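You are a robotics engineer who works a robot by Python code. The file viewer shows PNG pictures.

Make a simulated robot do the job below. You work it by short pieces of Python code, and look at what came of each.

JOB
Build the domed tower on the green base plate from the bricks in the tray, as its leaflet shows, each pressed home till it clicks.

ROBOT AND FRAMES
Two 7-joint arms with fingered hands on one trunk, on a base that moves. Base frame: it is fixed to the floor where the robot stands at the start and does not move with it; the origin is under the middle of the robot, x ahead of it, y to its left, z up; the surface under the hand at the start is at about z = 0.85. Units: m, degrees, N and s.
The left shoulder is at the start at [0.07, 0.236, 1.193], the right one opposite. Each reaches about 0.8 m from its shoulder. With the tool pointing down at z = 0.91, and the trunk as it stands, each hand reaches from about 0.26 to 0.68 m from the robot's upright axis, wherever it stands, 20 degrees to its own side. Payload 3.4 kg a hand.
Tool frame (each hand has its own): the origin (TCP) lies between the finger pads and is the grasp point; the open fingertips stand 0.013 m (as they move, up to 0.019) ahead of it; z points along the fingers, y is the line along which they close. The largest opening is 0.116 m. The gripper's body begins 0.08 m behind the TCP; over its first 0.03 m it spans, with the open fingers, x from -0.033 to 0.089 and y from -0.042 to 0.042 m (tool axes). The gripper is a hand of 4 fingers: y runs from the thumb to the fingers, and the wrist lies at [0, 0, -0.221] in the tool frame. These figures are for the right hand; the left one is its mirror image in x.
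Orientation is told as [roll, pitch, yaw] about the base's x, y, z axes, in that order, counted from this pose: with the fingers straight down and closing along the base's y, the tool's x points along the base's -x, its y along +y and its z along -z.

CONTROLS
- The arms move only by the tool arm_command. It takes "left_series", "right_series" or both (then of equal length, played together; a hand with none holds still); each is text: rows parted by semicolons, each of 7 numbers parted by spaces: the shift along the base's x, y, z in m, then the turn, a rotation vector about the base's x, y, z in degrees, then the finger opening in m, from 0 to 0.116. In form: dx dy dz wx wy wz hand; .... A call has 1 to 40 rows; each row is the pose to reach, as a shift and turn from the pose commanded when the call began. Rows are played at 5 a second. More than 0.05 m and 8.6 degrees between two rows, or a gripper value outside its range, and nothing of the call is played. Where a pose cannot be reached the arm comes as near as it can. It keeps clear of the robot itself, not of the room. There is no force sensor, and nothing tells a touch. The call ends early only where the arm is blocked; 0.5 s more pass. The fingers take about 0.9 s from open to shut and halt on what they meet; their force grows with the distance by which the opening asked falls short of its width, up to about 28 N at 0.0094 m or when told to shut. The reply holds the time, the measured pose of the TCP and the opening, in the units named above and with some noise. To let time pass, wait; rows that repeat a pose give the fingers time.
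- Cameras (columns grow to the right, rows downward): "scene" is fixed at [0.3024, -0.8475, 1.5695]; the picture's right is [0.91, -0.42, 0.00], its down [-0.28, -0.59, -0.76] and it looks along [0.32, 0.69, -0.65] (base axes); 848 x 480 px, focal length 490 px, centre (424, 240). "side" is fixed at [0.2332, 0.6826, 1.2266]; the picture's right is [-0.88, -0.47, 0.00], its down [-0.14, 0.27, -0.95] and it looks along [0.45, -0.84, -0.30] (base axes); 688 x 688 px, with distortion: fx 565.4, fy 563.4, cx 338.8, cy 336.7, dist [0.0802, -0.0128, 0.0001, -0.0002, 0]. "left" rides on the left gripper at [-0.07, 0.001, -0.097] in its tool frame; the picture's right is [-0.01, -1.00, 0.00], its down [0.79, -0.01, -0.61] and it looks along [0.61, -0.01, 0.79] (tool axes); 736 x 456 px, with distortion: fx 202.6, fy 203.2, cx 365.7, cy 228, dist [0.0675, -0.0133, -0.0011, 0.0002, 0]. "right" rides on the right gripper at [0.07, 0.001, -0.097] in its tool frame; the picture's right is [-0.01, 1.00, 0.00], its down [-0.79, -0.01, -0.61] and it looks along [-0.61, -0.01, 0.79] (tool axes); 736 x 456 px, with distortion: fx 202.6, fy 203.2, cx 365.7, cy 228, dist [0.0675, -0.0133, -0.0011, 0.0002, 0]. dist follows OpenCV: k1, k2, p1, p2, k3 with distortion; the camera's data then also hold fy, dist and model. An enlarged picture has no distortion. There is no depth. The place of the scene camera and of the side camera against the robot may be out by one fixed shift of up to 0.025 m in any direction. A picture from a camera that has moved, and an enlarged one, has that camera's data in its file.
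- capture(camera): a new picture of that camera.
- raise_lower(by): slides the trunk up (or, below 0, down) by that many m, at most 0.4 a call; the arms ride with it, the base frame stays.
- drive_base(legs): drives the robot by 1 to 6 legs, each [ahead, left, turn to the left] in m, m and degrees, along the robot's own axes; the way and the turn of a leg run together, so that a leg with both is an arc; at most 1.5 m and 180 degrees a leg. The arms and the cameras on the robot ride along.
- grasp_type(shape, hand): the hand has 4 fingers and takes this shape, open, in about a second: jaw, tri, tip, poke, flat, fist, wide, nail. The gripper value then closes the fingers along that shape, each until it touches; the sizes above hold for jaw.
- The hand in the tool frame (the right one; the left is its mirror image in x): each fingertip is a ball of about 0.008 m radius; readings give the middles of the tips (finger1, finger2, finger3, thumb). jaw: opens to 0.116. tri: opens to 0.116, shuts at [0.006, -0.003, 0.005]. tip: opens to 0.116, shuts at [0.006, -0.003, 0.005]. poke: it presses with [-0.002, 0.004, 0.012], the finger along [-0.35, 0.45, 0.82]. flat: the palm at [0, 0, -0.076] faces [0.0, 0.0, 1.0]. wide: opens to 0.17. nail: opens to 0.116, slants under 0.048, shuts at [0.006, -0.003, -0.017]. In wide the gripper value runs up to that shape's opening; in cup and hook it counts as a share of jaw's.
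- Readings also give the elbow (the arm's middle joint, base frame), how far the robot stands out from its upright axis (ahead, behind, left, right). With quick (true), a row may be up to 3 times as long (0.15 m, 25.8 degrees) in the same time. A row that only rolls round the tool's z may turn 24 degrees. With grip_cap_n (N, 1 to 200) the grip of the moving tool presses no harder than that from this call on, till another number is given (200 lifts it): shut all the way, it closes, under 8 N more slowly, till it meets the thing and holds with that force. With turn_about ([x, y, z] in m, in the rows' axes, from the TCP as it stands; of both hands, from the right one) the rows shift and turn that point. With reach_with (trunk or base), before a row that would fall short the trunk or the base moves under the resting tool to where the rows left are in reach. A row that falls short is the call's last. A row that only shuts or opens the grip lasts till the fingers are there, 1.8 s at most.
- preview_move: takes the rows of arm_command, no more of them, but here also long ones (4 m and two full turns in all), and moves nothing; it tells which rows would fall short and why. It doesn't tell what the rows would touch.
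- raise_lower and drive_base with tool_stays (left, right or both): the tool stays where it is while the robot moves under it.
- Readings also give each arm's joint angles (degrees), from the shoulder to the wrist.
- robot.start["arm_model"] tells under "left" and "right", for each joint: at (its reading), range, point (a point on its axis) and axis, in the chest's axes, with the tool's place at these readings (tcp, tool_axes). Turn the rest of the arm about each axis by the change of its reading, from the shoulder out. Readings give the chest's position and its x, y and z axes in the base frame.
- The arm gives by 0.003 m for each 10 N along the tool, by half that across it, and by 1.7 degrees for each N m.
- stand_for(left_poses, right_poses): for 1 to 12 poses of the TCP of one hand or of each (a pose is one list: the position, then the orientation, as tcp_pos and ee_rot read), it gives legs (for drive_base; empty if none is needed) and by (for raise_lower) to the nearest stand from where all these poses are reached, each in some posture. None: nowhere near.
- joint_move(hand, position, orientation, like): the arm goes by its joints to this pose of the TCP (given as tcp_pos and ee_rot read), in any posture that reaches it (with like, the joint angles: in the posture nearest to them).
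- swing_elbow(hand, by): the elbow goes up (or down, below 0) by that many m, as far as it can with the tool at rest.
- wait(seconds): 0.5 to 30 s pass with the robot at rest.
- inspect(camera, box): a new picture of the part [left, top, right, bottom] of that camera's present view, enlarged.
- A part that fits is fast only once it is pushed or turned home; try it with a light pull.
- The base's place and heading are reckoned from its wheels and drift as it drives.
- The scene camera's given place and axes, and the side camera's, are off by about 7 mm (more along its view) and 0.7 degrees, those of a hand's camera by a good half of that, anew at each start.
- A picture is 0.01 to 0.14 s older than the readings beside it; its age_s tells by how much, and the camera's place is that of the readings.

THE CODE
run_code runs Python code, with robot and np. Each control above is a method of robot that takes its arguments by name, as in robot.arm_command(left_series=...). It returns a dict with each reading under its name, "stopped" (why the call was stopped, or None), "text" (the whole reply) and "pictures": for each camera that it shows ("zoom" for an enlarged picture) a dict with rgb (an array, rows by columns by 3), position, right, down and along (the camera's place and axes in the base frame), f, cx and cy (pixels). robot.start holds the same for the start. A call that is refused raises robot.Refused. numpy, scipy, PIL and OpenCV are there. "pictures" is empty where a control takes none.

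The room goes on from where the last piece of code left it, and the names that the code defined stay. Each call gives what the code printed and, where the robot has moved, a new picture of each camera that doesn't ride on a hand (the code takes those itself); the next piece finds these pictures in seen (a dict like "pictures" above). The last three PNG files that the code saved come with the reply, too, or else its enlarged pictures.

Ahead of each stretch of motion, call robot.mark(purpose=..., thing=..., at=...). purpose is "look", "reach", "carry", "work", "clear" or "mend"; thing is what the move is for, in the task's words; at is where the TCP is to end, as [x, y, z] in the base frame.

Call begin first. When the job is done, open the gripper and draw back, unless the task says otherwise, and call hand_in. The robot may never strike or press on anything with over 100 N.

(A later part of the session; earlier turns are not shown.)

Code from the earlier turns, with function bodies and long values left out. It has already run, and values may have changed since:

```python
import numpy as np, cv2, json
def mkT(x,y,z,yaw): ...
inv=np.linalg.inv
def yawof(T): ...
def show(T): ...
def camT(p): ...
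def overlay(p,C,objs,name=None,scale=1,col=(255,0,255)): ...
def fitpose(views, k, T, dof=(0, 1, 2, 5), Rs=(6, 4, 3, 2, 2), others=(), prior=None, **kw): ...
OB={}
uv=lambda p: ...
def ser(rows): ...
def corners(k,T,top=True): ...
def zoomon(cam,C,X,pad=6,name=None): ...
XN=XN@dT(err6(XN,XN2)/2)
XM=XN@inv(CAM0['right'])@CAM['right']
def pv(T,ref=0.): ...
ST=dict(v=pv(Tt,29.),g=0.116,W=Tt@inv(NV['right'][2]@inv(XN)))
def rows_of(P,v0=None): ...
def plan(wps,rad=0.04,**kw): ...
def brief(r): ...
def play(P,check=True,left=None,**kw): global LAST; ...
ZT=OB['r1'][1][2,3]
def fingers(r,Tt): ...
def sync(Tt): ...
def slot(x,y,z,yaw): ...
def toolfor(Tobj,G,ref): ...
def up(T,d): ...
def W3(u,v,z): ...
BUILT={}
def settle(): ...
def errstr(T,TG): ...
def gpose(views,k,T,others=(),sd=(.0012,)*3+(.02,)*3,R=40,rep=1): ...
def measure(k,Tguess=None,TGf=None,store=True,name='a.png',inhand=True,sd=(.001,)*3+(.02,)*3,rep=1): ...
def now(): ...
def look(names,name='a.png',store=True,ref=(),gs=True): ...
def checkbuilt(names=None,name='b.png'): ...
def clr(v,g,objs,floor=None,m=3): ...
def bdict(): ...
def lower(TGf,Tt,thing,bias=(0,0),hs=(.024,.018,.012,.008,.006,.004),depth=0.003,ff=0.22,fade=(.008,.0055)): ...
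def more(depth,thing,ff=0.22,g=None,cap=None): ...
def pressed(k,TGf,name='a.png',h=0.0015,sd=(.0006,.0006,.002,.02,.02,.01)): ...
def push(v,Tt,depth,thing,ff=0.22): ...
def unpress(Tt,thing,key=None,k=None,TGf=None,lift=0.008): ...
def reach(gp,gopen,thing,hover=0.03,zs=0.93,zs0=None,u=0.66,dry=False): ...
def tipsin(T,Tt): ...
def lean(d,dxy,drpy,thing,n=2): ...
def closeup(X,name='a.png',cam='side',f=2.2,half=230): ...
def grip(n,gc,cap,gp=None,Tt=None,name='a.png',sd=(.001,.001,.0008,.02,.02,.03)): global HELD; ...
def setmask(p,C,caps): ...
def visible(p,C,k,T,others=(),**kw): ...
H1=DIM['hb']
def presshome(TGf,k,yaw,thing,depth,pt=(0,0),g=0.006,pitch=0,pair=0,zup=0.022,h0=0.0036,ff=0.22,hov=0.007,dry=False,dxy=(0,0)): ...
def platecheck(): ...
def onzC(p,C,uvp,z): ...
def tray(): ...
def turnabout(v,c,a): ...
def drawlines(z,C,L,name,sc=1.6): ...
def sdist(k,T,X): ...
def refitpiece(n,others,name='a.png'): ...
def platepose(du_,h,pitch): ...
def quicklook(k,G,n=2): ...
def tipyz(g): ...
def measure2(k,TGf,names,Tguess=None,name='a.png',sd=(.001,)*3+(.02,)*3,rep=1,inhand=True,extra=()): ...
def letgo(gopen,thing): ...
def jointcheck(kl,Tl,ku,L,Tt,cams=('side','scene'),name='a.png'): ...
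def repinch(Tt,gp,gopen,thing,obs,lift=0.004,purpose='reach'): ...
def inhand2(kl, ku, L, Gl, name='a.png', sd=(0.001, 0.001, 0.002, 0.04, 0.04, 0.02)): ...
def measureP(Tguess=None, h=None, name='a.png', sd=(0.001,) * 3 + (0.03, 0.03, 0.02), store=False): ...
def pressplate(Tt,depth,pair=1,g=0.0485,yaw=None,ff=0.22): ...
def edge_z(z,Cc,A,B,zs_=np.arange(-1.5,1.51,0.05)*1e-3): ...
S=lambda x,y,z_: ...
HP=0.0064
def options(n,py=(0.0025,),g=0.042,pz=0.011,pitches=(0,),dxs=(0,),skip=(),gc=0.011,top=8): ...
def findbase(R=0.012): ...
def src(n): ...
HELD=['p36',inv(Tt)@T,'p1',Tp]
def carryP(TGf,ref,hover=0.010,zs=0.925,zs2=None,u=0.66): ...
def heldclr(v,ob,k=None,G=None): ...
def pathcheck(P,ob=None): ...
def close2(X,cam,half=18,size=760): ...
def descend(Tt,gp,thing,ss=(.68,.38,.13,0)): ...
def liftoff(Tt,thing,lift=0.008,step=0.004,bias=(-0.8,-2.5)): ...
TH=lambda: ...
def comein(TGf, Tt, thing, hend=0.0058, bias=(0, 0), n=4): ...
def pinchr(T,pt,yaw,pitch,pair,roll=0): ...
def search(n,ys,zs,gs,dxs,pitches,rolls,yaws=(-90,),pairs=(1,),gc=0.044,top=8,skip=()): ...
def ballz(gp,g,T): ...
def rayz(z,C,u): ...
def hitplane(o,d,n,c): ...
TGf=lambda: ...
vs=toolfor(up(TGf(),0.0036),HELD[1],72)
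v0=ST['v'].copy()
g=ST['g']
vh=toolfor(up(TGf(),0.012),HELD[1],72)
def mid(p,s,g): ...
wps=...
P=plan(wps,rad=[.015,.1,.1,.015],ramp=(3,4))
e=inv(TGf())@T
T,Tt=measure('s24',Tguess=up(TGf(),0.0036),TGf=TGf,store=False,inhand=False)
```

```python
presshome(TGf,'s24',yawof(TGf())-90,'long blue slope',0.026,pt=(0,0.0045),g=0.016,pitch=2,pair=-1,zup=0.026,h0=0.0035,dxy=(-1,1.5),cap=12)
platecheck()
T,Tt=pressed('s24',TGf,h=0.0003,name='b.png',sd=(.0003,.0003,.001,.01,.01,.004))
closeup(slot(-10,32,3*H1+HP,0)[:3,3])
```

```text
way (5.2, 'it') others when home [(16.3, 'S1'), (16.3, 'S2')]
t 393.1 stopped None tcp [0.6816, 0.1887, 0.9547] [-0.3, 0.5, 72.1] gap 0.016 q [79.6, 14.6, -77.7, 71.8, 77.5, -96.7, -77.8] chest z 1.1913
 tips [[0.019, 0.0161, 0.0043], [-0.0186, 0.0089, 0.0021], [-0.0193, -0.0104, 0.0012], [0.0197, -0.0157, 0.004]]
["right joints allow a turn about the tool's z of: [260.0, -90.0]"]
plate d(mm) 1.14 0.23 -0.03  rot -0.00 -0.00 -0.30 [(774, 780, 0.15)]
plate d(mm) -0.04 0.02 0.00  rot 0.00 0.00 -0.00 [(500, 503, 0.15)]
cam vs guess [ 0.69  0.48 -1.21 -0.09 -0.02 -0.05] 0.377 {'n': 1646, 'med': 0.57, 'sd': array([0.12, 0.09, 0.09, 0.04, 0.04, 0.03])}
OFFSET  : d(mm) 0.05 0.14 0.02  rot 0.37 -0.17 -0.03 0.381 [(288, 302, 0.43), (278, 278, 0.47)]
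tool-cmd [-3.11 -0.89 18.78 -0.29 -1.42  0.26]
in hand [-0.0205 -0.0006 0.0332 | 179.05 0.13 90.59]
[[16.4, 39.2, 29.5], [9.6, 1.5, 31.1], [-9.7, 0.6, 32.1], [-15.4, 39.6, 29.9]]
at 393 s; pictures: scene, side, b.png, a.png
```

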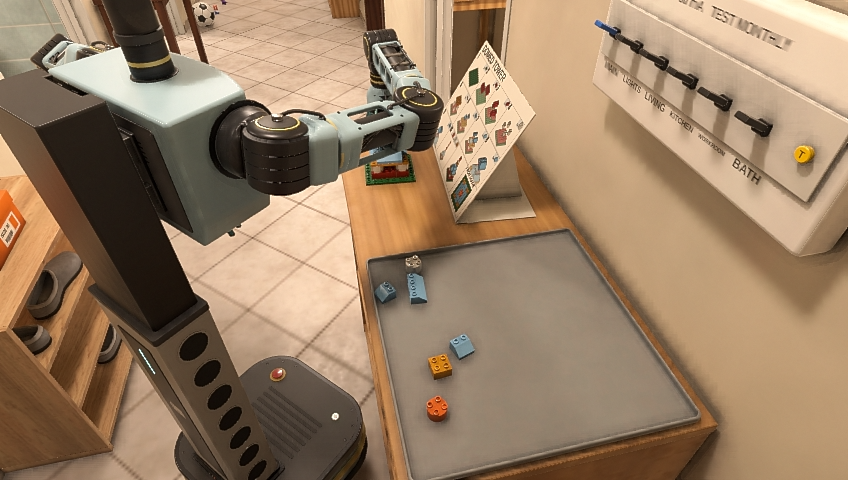

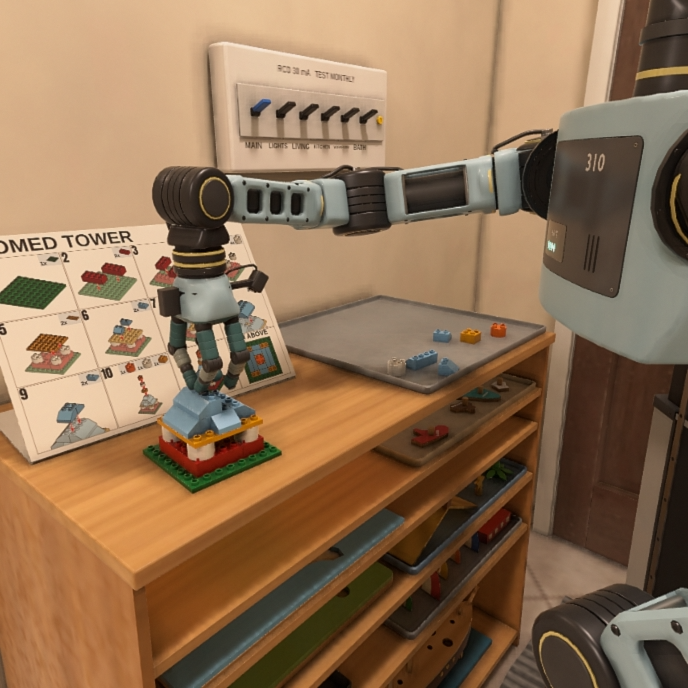

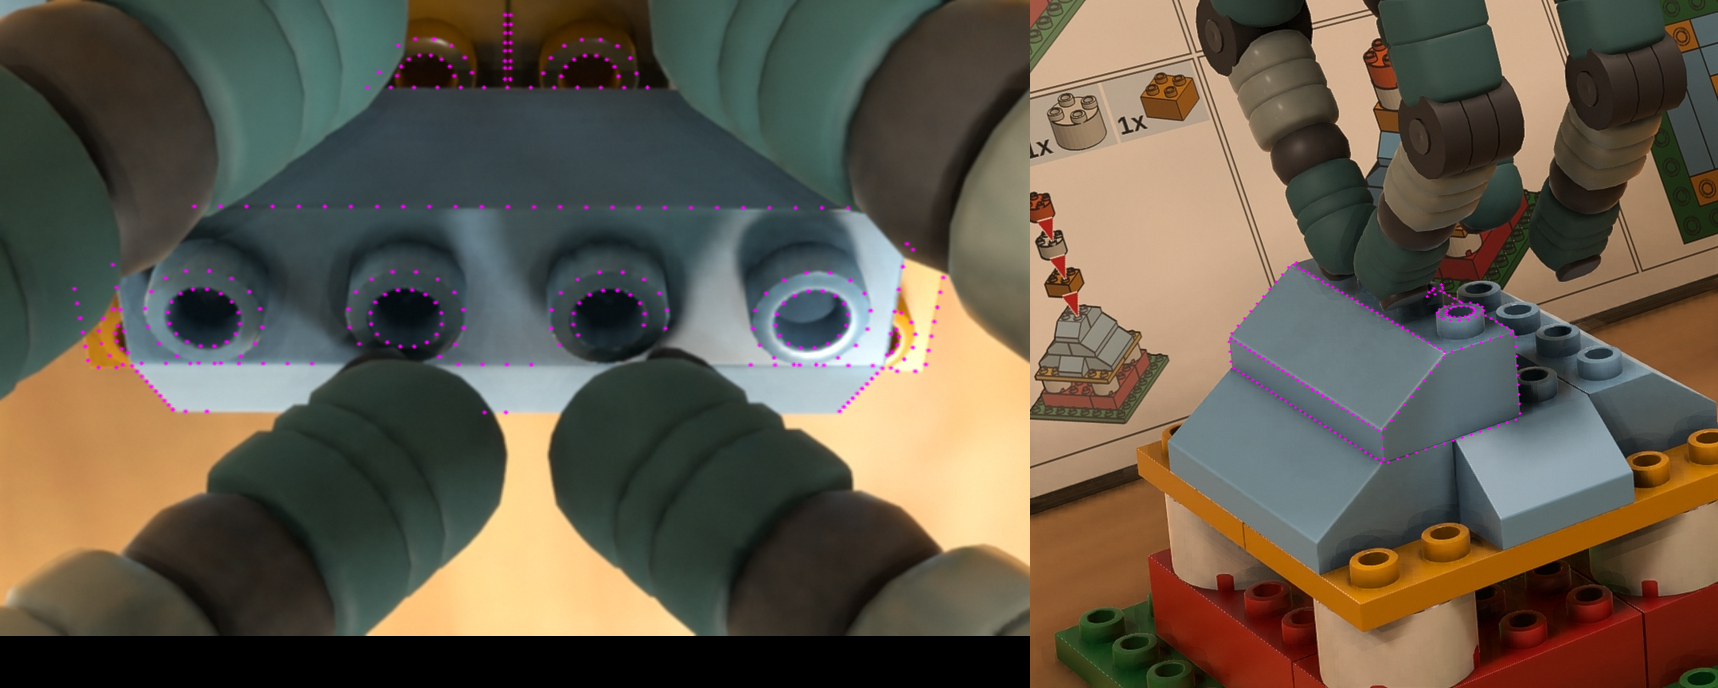

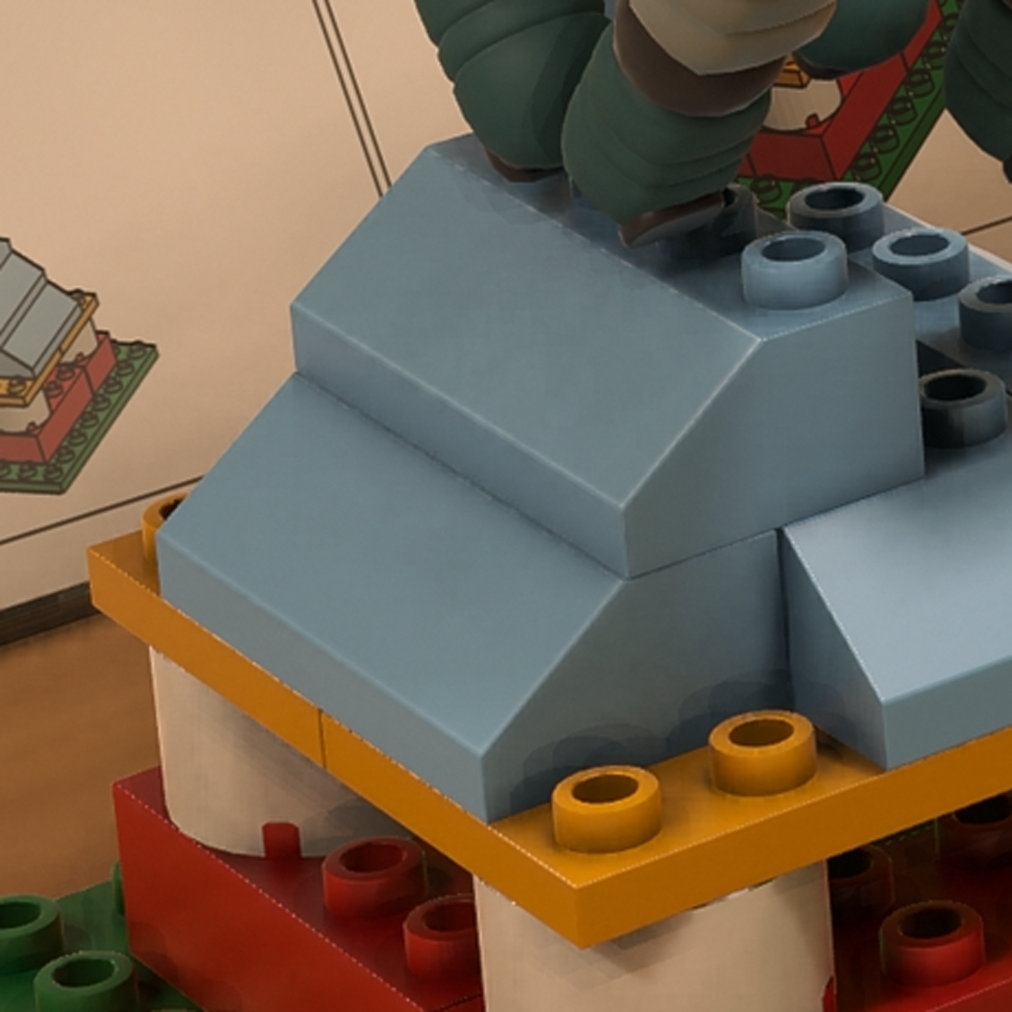

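```python
BUILT['LC']=('s24',inv(OB['base'][1])@TGf())
liftoff(Tt,'long blue slope',lift=0.010,bias=(-1.5,-2.0))
checkbuilt(['LC','LA','LB'],name=None); sync(now())
Ts=OB['L1'][1]; yw=yawof(Ts)-90; g=0.074; ob={k:tray()[k] for k in ('w1','s1','rim','L1')}
print((inv(Ts)@OB['w1'][1])[:3,3]*1e3)
prof=[(-.0025,.016,.034),(-.0025,.016,.026),(-.0025,.016,.019),(-.0028,.015,.0135),(-.004,.0115,.012),(-.006,.008,.012),(-.008,.005,.012)]
for p in prof: v=pinchr(Ts,p,yw,0,1); print(p,clr(v,g,ob,floor=ZT,m=3))
vh=pinchr(Ts,[-.0025,.016,.037],yw,0,1)
reach(vh-[0,0,.024,0,0,0],g,'long blue slope',hover=0.024,zs=0.94,zs0=0.98,u=0.62,dry=True)
for j,a in enumerate(robot.start['arm_model']['right']['joints'] if 'joints' in robot.start['arm_model']['right'] else []): print(j,a['range'])
```

```text
t 395.2 stopped None tcp [0.6795, 0.1852, 0.9648] [0.1, 2.1, 71.9] gap 0.0173 q [80.6, 14.7, -76.8, 73.2, 78.6, -99.5, -76.4] chest z 1.1924
 tips [[0.019, 0.0161, 0.0043], [-0.0186, 0.0178, 0.005], [-0.0185, -0.0162, 0.0038], [0.0197, -0.0157, 0.004]]
["right joints allow a turn about the tool's z of: [250.0, -90.0]"]
plate d(mm) 4.39 -3.33 -2.91  rot 0.00 0.00 1.13 [(488, 771, 0.49)]
LA height error mm 1.66 0.26 [(243, 293, 0.31)]
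LB height error mm -4.35 0.1 [(71, 211, 0.32)]
LC height error mm 1.95 0.19 [(241, 390, 0.81)]
[64.3635 -0.5485  0.    ]
(-0.0025, 0.016, 0.034) [(6.0, 'w1'), (10.3, 'L1'), (25.8, 'floor')]
(-0.0025, 0.016, 0.026) [(4.1, 'w1'), (4.7, 'L1'), (17.8, 'floor')]
(-0.0025, 0.016, 0.019) [(2.4, 'w1'), (2.8, 'L1'), (10.8, 'floor')]
(-0.0028, 0.015, 0.0135) [(0.7, 'w1'), (2.5, 'L1'), (5.3, 'floor')]
(-0.004, 0.0115, 0.012) [(-1.5, 'w1'), (1.3, 'L1'), (3.8, 'floor')]
(-0.006, 0.008, 0.012) [(-1.4, 'w1'), (-0.7, 'L1'), (3.8, 'floor')]
(-0.008, 0.005, 0.012) [(-2.7, 'L1'), (0.1, 'w1'), (3.8, 'floor')]
rows 16 clear (7.9, 'w1')
right hand would fall short: row 12, 13, 14, 15, 16 (row 12: joint 4 at its end (1 is at the shoulder); short by 0.038 m and 7.0 degrees; the last pose is in reach with the trunk moved by 0.05 m; with reach_with the robot looks for a place from which the rows are in reach)
right fingertips at the last pose, as now bent (base frame): [[0.552, -0.222, 0.893], [0.589, -0.232, 0.892], [0.578, -0.264, 0.893], [0.542, -0.252, 0.893]]
at 395 s; pictures: scene, side, 1813_zoom.png, 1814_zoom.png, 1815_zoom.png
```

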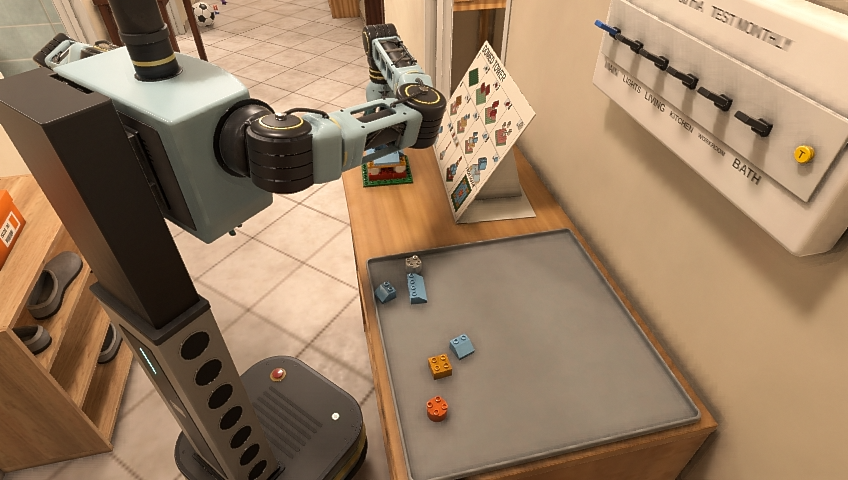

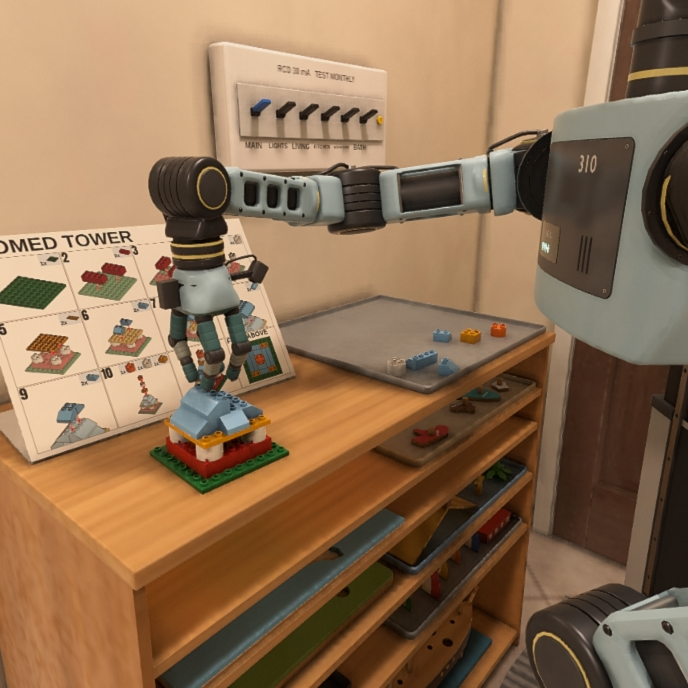

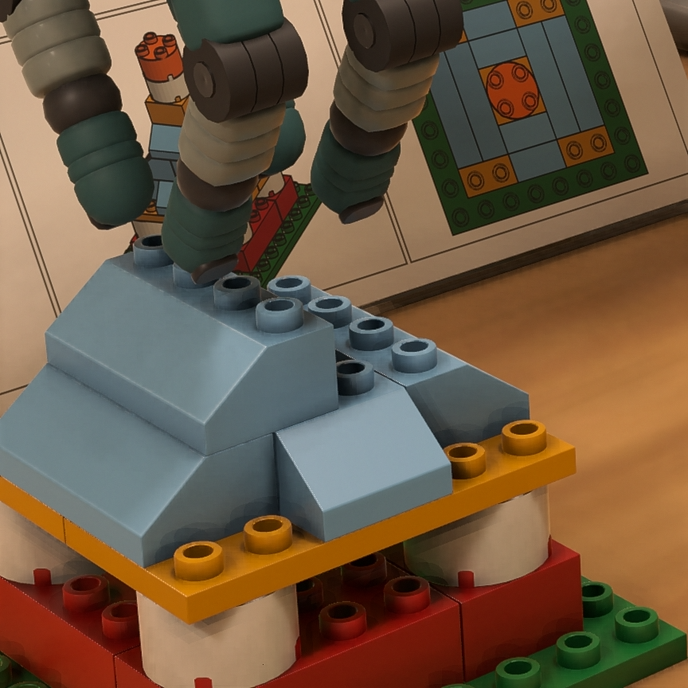

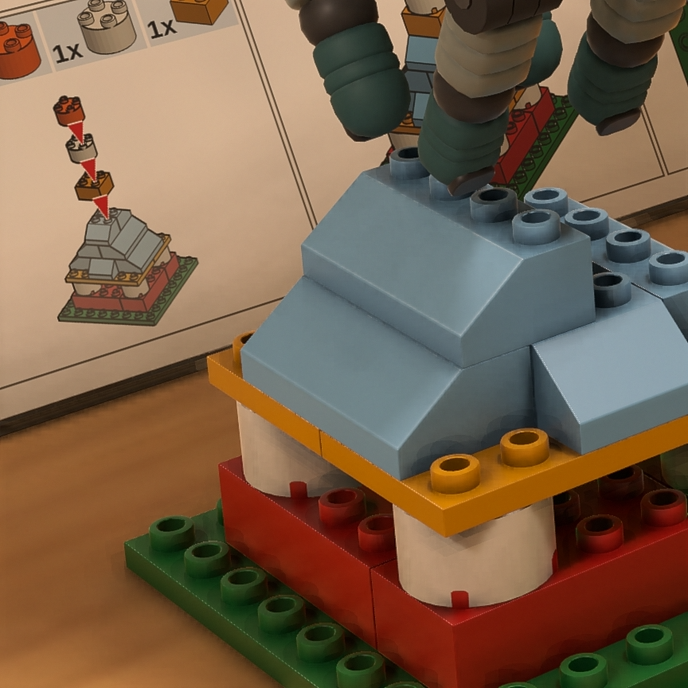

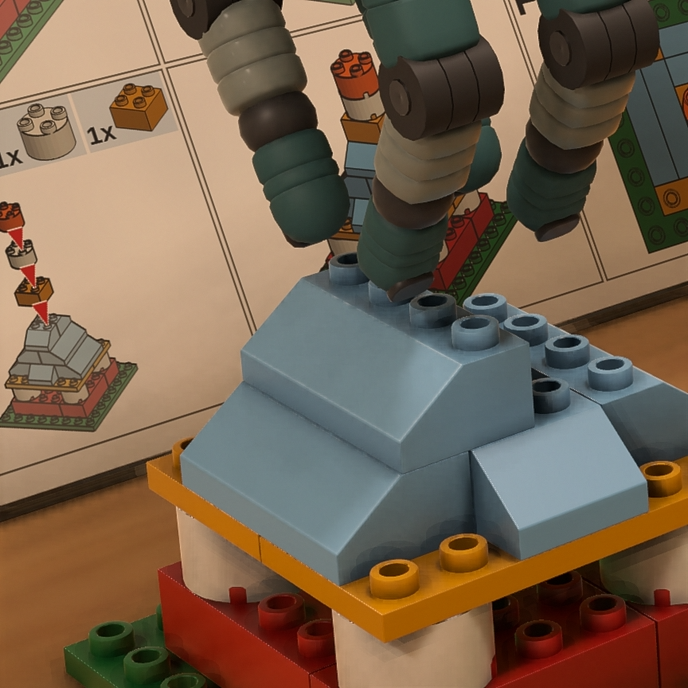

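```python
findbase(0.016)
checkbuilt(['LC','LA','LB','P1'],name='b.png'); print(show(OB['base'][1]),uv(OB['base'][1][:3,3]))
print(robot.start['arm_model']['right'].keys() if isinstance(robot.start['arm_model']['right'],dict) else robot.start['arm_model']['right'])
```

```text
found d(mm) -12.69 -2.18 0.00  rot 0.00 0.00 0.00 0.27 [0.18, 0.21, 0.22, 0.24, 0.26, 0.27]
plate d(mm) 0.07 -0.14 -0.03  rot 0.00 0.00 -0.03 [(775, 780, 0.14)]
P1 height error mm -0.06 0.43 [(375, 375, 0.29)]
LA height error mm -0.07 0.43 [(282, 284, 0.26)]
LB height error mm 0.09 0.38 [(196, 196, 0.53)]
LC height error mm 0.04 0.4 [(322, 325, 0.43)]
[0.6689 0.1899 0.8506 | 0.00 0.00 -17.28] [0.6103 0.3331]
dict_keys(['at', 'range', 'point', 'axis', 'slides', 'tcp', 'tool_axes'])
at 395 s; pictures: b.png
```

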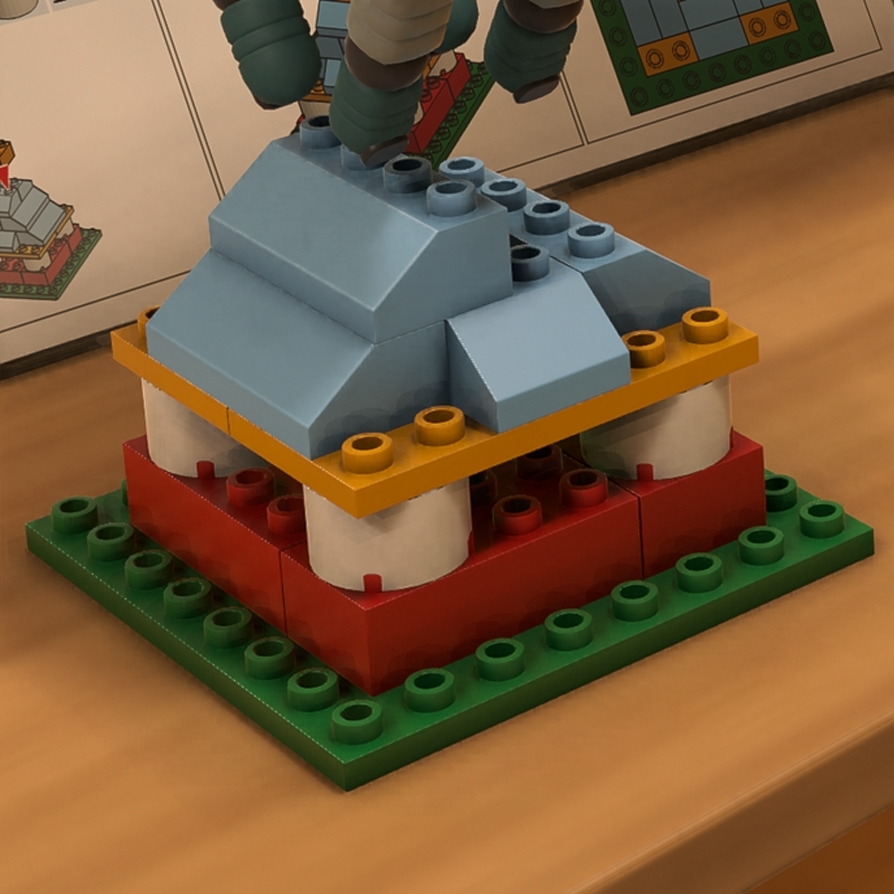

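```python
print(robot.start['arm_model']['right']['range'])
for n in ['s1','s3']: options(n,py=(0.0025,0.005),g=0.040,gc=0.011,pitches=(0,15,25),skip=('L1',),top=6)
B=OB['base'][1]; bx,by_=B[:2,3]
poses={'L1':[.565,-.245,.872,0,0,-18],'L1h':[.565,-.245,.93,0,0,-18],'s1':[.515,-.22,.872,0,0,8],'s1h':[.515,-.22,.93,0,0,8],'w1':[.578,-.178,.871,0,0,0],'w1h':[.578,-.178,.96,0,0,0],'or':[.476,-.486,.871,0,0,11],'orh':[.476,-.486,.95,0,0,11],'ye':[.516,-.419,.872,0,0,-8],'s3':[.569,-.42,.875,0,-20,-85],
 't8':[bx,by_-.03,.925,0,0,-107],'t9':[bx+.03,by_,.945,0,0,-17],'t9b':[bx-.03,by_,.945,0,0,163],'top':[bx,by_,1.07,0,0,-17],'via':[.63,-.06,1.05,0,0,-17]}
for by in (0.12,0.16,0.20):
    res=[]
    for k,p in poses.items():
        p=np.array(p+[0.03]); p[2]-=by; m=np.r_[.66,-.03,p[2]+.04,(ST['v'][3:]+p[3:6])/2,0.03]
        t=robot.preview_move(right_series=ser(rows_of([m,p] if p[1]<0 else [p])))['text']
        if not t.startswith('every'): res.append((k,t[:150]))
    print(by,res)
```

```text
[[-66.0, 170.0], [-23.0, 147.0], [-147.0, 147.0], [2.0, 144.0], [-164.0, 164.0], [-115.0, 115.0], [-172.0, 172.0]]
s1 (4.3, 8, 1, 0, 0.005, 0, (4.3, 's1'), (12.8, 'rim'))
s1 (4.3, 8, 1, 0, 0.0025, 0, (4.3, 's1'), (10.6, 'rim'))
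s1 (4.3, 8, 1, -15, 0.005, 0, (4.3, 's1'), (11.3, 'rim'))
s1 (4.3, 8, 1, -15, 0.0025, 0, (4.3, 's1'), (9.3, 'rim'))
s1 (4.3, 8, 1, -25, 0.005, 0, (4.3, 's1'), (9.7, 'rim'))
s1 (4.3, 8, 1, -25, 0.0025, 0, (4.3, 's1'), (7.9, 'rim'))
s3 (2.9, 95, -1, 25, 0.005, 0, (2.9, 'ye'), (9.0, 'ye'))
s3 (2.9, -85, 1, -25, 0.005, 0, (2.9, 'ye'), (9.0, 'ye'))
s3 (2.2, 95, -1, 15, 0.005, 0, (2.2, 'ye'), (7.4, 'ye'))
s3 (2.2, -85, 1, -15, 0.005, 0, (2.2, 'ye'), (7.4, 'ye'))
s3 (0.8, 95, -1, 25, 0.0025, 0, (0.8, 'ye'), (7.1, 'ye'))
s3 (0.8, -85, 1, -25, 0.0025, 0, (0.8, 'ye'), (7.1, 'ye'))
0.12 [('s1h', 'right hand would fall short: row 2 (row 2: joint 4 at its end (1 is at the shoulder); short by 0.044 m and 6.0 degrees; the last pose is in reach with')]
0.16 []
0.2 []
at 395 s; pictures: scene, side
```

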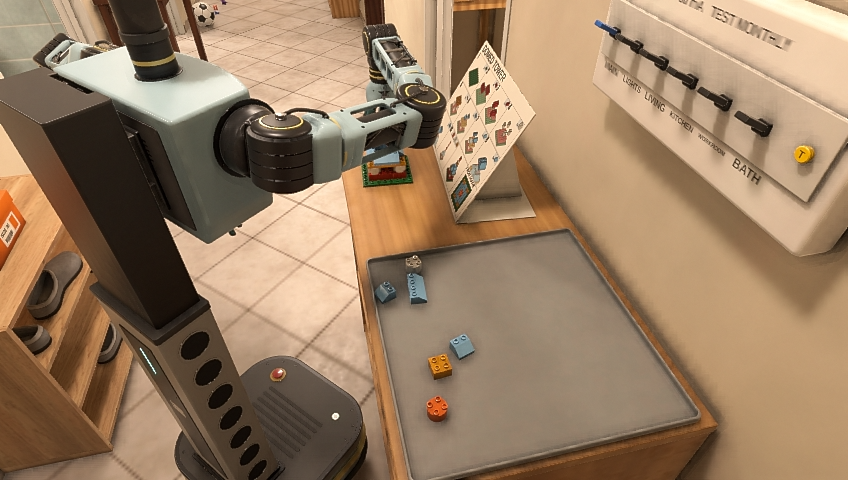

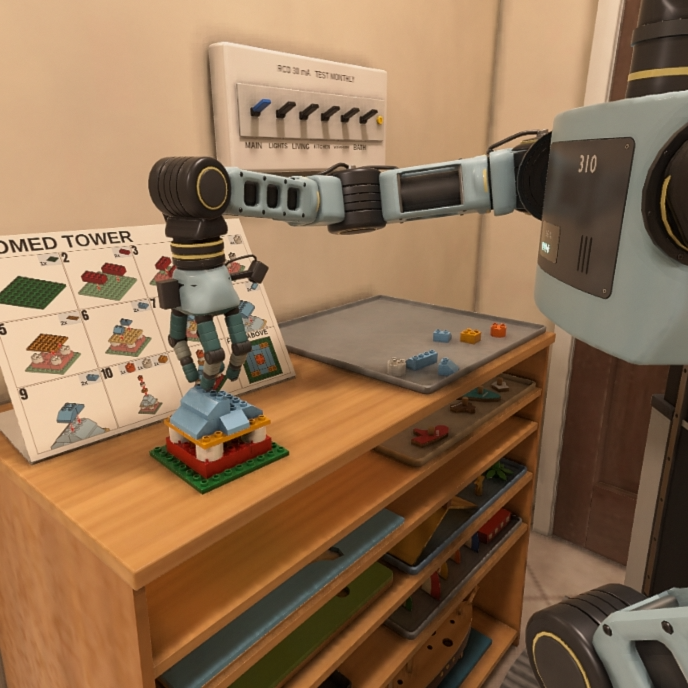

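```python
robot.mark(purpose='reach',thing='long blue slope',at=list(vh[:3]))
LAST=robot.raise_lower(by=0.18,tool_stays='right'); brief(LAST)
Tn=now(); print('tool now - cmd',((pv(Tn,ST['v'][5])-ST['v'])*[1e3,1e3,1e3,1,1,1]).round(2))
T,Tt=measure('s24',Tguess=TGf(),TGf=TGf,store=False,inhand=False,sd=(.0003,.0003,.001,.01,.01,.004)); sync(Tt)
```

```text
t 398.5 stopped None tcp [0.6793, 0.186, 0.9646] [0.1, 2.1, 71.9] gap 0.0166 q [65.4, 9.2, -85.5, 58.1, 69.3, -79.7, -82.9] chest z 1.3738
 tips [[0.019, 0.0161, 0.0043], [-0.0189, 0.0158, 0.0046], [-0.0185, -0.0162, 0.0038], [0.0197, -0.0157, 0.004]]
tool now - cmd [ 3.14  0.95 -1.32 -0.03  0.02 -0.01]
plate d(mm) -0.04 0.02 0.00  rot 0.00 0.00 -0.00 [(497, 501, 0.14)]
cam vs guess [ 0.25 -0.65 -0.98 -0.    0.04  0.04] 0.385 {'n': 1875, 'med': 0.51, 'sd': array([0.12, 0.07, 0.08, 0.03, 0.04, 0.02])}
Traceback (most recent call last):
  File "code203", line 5, in <module>
    T,Tt=measure('s24',Tguess=TGf(),TGf=TGf,store=False,inhand=False,sd=(.0003,.0003,.001,.01,.01,.004)); sync(Tt)
         ~~~~~~~^^^^^^^^^^^^^^^^^^^^^^^^^^^^^^^^^^^^^^^^^^^^^^^^^^^^^^^^^^^^^^^^^^^^^^^^^^^^^^^^^^^^^^^^
  File "code36", line 76, in measure
    T1,s=gpose(V,k,T,ob,sd=sd,rep=rep)
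         ~~~~~^^^^^^^^^^^^^^^^^^^^^^^^
  File "code36", line 53, in gpose
    v,s=gsearch(items,sd); T=mvw(T,v,piv)
        ~~~~~~~^^^^^^^^^^
  File "code36", line 18, in gsearch
    J=np.concatenate(J); Gs=np.concatenate(Gs); Wt=np.concatenate(Wt)
ValueError: need at least one array to concatenate
at 399 s; pictures: scene, side, 1890_zoom.png, 1891_zoom.png, 1892_zoom.png
```

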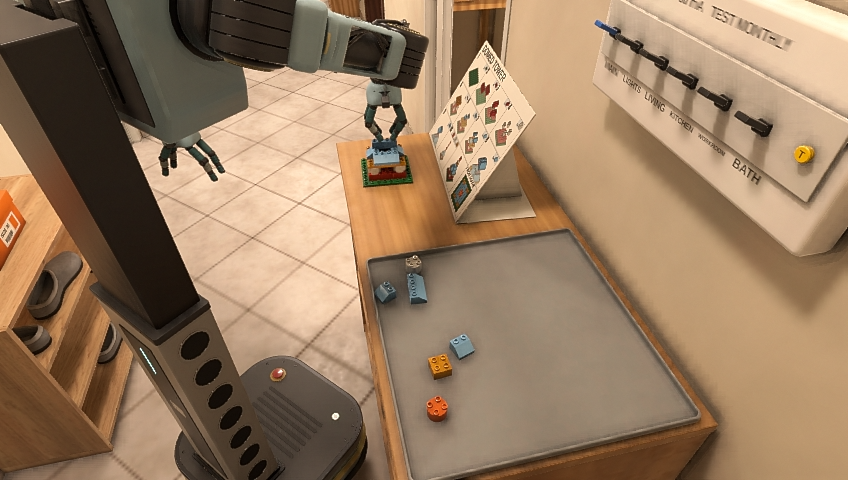

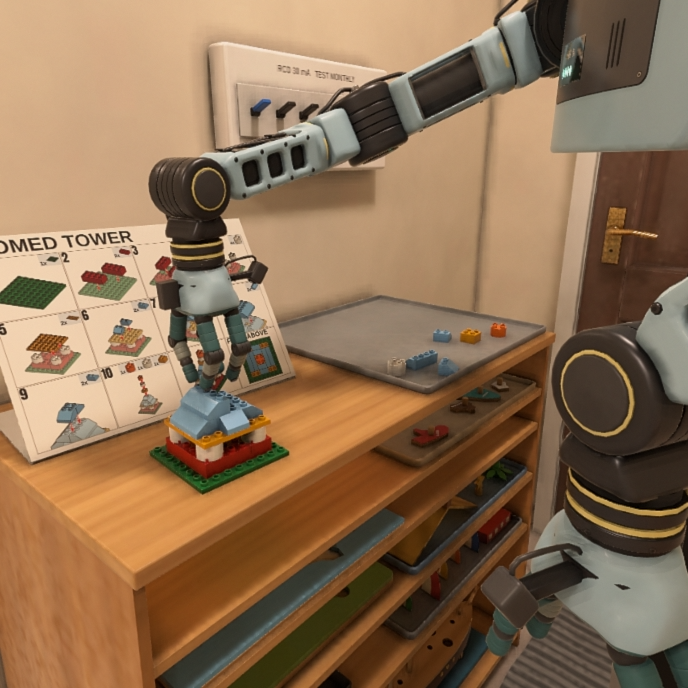

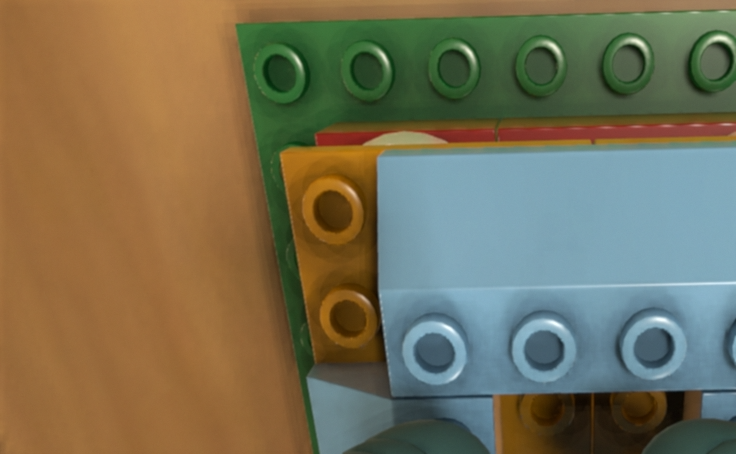

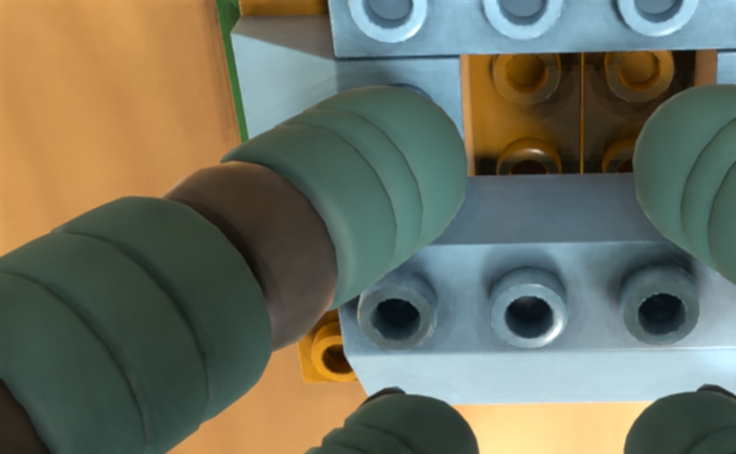

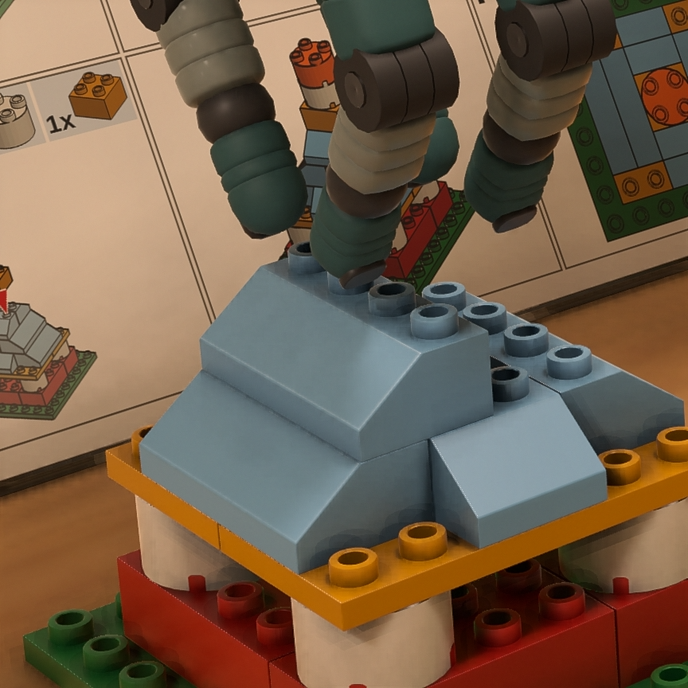

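```python
sync(now())
prof=[(-.0025,.016,.030),(-.0025,.016,.024),(-.003,.016,.019),(-.005,.0148,.015),(-.008,.012,.0128),(-.0105,.008,.012),(-.0115,.005,.012)]
for p in prof: v=pinchr(Ts,p,yw,0,1); print(p,clr(v,g,ob,floor=ZT,m=3))
vh=pinchr(Ts,[-.0025,.016,.038],yw,0,1)
reach(vh-[0,0,.024,0,0,0],g,'long blue slope',hover=0.024,zs=0.94,zs0=0.98,u=0.62)
Z,C,Cn,Tt=look(['L1','w1','s1']); tipsin(Ts,Tt)
```

```text
(-0.0025, 0.016, 0.03) [(4.7, 'w1'), (7.3, 'L1'), (21.8, 'floor')]
(-0.0025, 0.016, 0.024) [(3.7, 'w1'), (3.8, 'L1'), (15.8, 'floor')]
(-0.003, 0.016, 0.019) [(2.3, 'L1'), (2.8, 'w1'), (10.8, 'floor')]
(-0.005, 0.0148, 0.015) [(0.3, 'L1'), (2.3, 'w1'), (6.8, 'floor')]
(-0.008, 0.012, 0.0128) [(-2.7, 'L1'), (2.2, 'w1'), (4.6, 'floor')]
(-0.0105, 0.008, 0.012) [(-5.2, 'L1'), (2.7, 'w1'), (3.8, 'floor')]
(-0.0115, 0.005, 0.012) [(-6.2, 'L1'), (3.2, 'w1'), (3.8, 'floor')]
rows 16 clear (8.7, 'w1')
t 403.0 stopped None tcp [0.5629, -0.2435, 0.9001] [-0.1, 0.1, -18.1] gap 0.0736 q [32.3, 91.4, -92.4, 124.9, 46.3, -43.9, 9.7] chest z 1.3746
 tips [[0.0188, 0.045, 0.0056], [-0.0191, 0.0452, 0.0055], [-0.0192, -0.0455, 0.0057], [0.0188, -0.0454, 0.0054]]
["right joints allow a turn about the tool's z of: [160.0, -180.0]"]
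cam vs guess [-0.84  1.04 -0.52  0.28 -0.05 -0.03] 0.443 {'n': 582, 'med': 0.38, 'sd': array([0.2 , 0.2 , 0.08, 0.08, 0.08, 0.05])}
tool-cmd [-2.83 -0.64  1.36 -0.15  0.36  0.19]
tips in piece [[40.9, 18.5, 38.6], [41.3, -19.4, 38.4], [-49.4, -19.8, 38.5], [-49.5, 18.2, 39.0]]
at 403 s; pictures: scene, side, a.png
```

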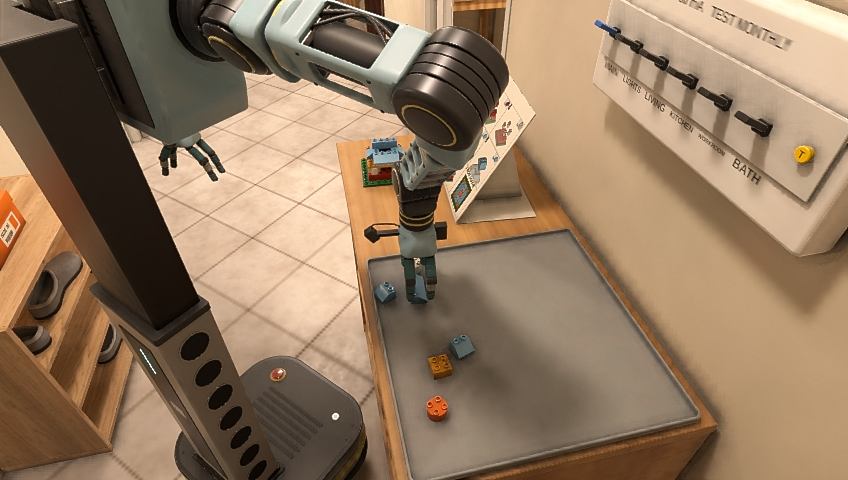

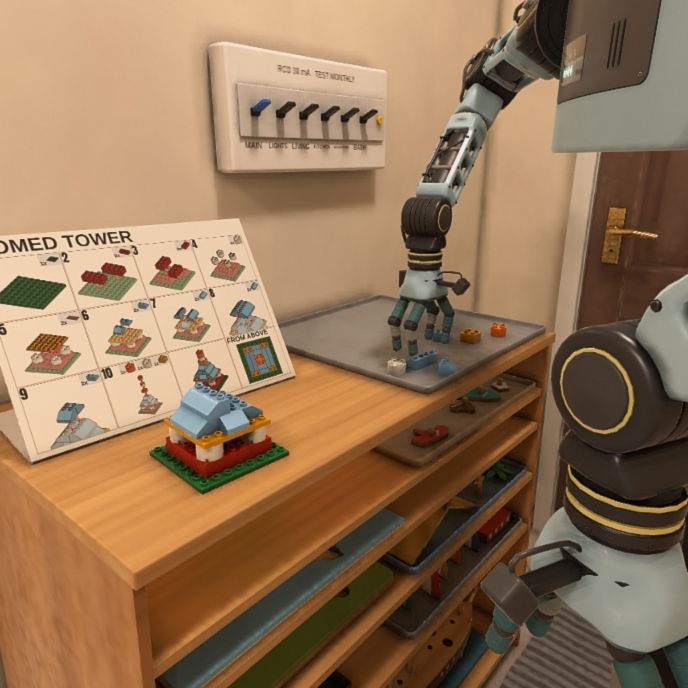

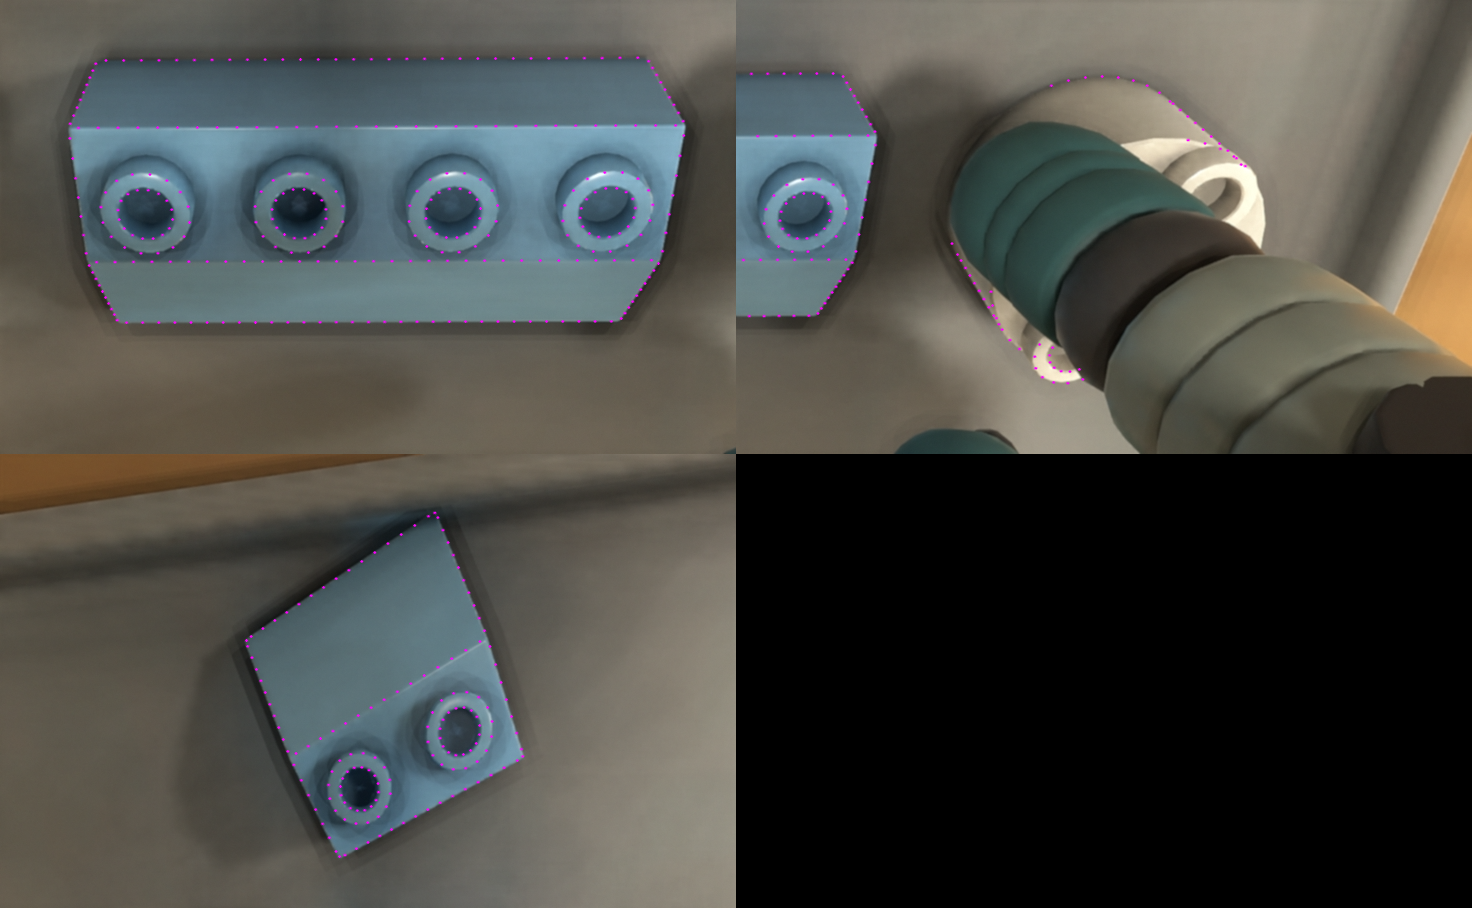

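```python
sync(Tt)
P=np.array([np.r_[pinchr(Ts,p,yw,0,1),g] for p in [(-.0025,.016,.033),(-.0025,.016,.028),(-.0025,.016,.025)]])
robot.mark(purpose='reach',thing='long blue slope',at=list(pinchr(Ts,prof[-1],yw,0,1)[:3])); play(P,check=False)
Z,C,Cn,Tt=look(['L1','s1'],name=None,store=False); tipsin(Ts,Tt); sync(Tt)
P=np.array([np.r_[pinchr(Ts,p,yw,0,1),g] for p in [(-.0027,.016,.0225),(-.003,.0158,.019),(-.005,.0145,.015),(-.008,.012,.0128),(-.0105,.008,.012),(-.0115,.005,.012)]])
play(P)
T,Tt=refitpiece('L1',['s1']) if False else (None,None)
f=settle(); C=ST['W']@camT(f)@inv(XN)@XM; Tt=C@inv(XM); T0=Ts@mkT(-0.007,-0.002,0,-3)
z=zoomon('right',C,corners('s24',T0),pad=24); setmask(z,C,fingers(LAST,Tt))
T,s=gpose([(z,C)],'s24',T0,sd=(.002,.002,.0005,1e-6,1e-6,.06),rep=2); T,i=fitpose([(z,C)],'s24',T,dof=(0,1,2,5),Rs=(4,3,2,2),step=0.001)
print(errstr(T,Ts),s,i); tipsin(T,Tt); print('tool-cmd',((pv(Tt,ST['v'][5])-ST['v'])*[1e3,1e3,1e3,1,1,1]).round(2)); overlay(z,C,[('s24',T),tuple(OB['w1'])],'a.png',scale=1.6)
```

```text
t 403.9 stopped None tcp [0.565, -0.2437, 0.8851] [0.3, -0.2, -18.6] gap 0.0736 q [31.5, 88.9, -93.0, 122.1, 44.2, -42.4, 11.7] chest z 1.3746
 tips [[0.0188, 0.045, 0.0056], [-0.0191, 0.0452, 0.0055], [-0.0192, -0.0455, 0.0057], [0.0188, -0.0454, 0.0054]]
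["right joints allow a turn about the tool's z of: [160.0, -180.0]"]
cam vs guess [ 1.85 -0.35 -0.5   0.21 -0.01 -0.02] 0.375 {'n': 477, 'med': 0.41, 'sd': array([0.2 , 0.2 , 0.08, 0.09, 0.09, 0.06])}
tool-cmd [-0.2   0.41  0.29  0.24 -0.06 -0.27]
tips in piece [[42.9, 15.9, 24.7], [43.0, -22.0, 24.8], [-47.7, -21.7, 24.2], [-47.5, 16.3, 24.5]]
t 405.4 stopped None tcp [0.5729, -0.2555, 0.8723] [-0.3, -0.1, -17.9] gap 0.0736 q [30.8, 87.6, -93.1, 117.7, 46.0, -40.2, 8.5] chest z 1.3746
 tips [[0.0188, 0.045, 0.0056], [-0.0191, 0.0452, 0.0055], [-0.0192, -0.0455, 0.0057], [0.0188, -0.0454, 0.0054]]
["right joints allow a turn about the tool's z of: [160.0, -180.0]"]
d(mm) 3.81 -6.33 -0.06  rot 0.00 -0.00 -2.53 0.4304440354962631 [(482, 488, 0.47)]
tips in piece [[38.7, 9.6, 9.9], [40.7, -28.2, 10.2], [-49.9, -32.7, 10.4], [-51.6, 5.2, 10.5]]
tool-cmd [ 0.73 -0.86 -1.09 -0.26 -0.3   0.25]
at 405 s; pictures: scene, side, a.png
```

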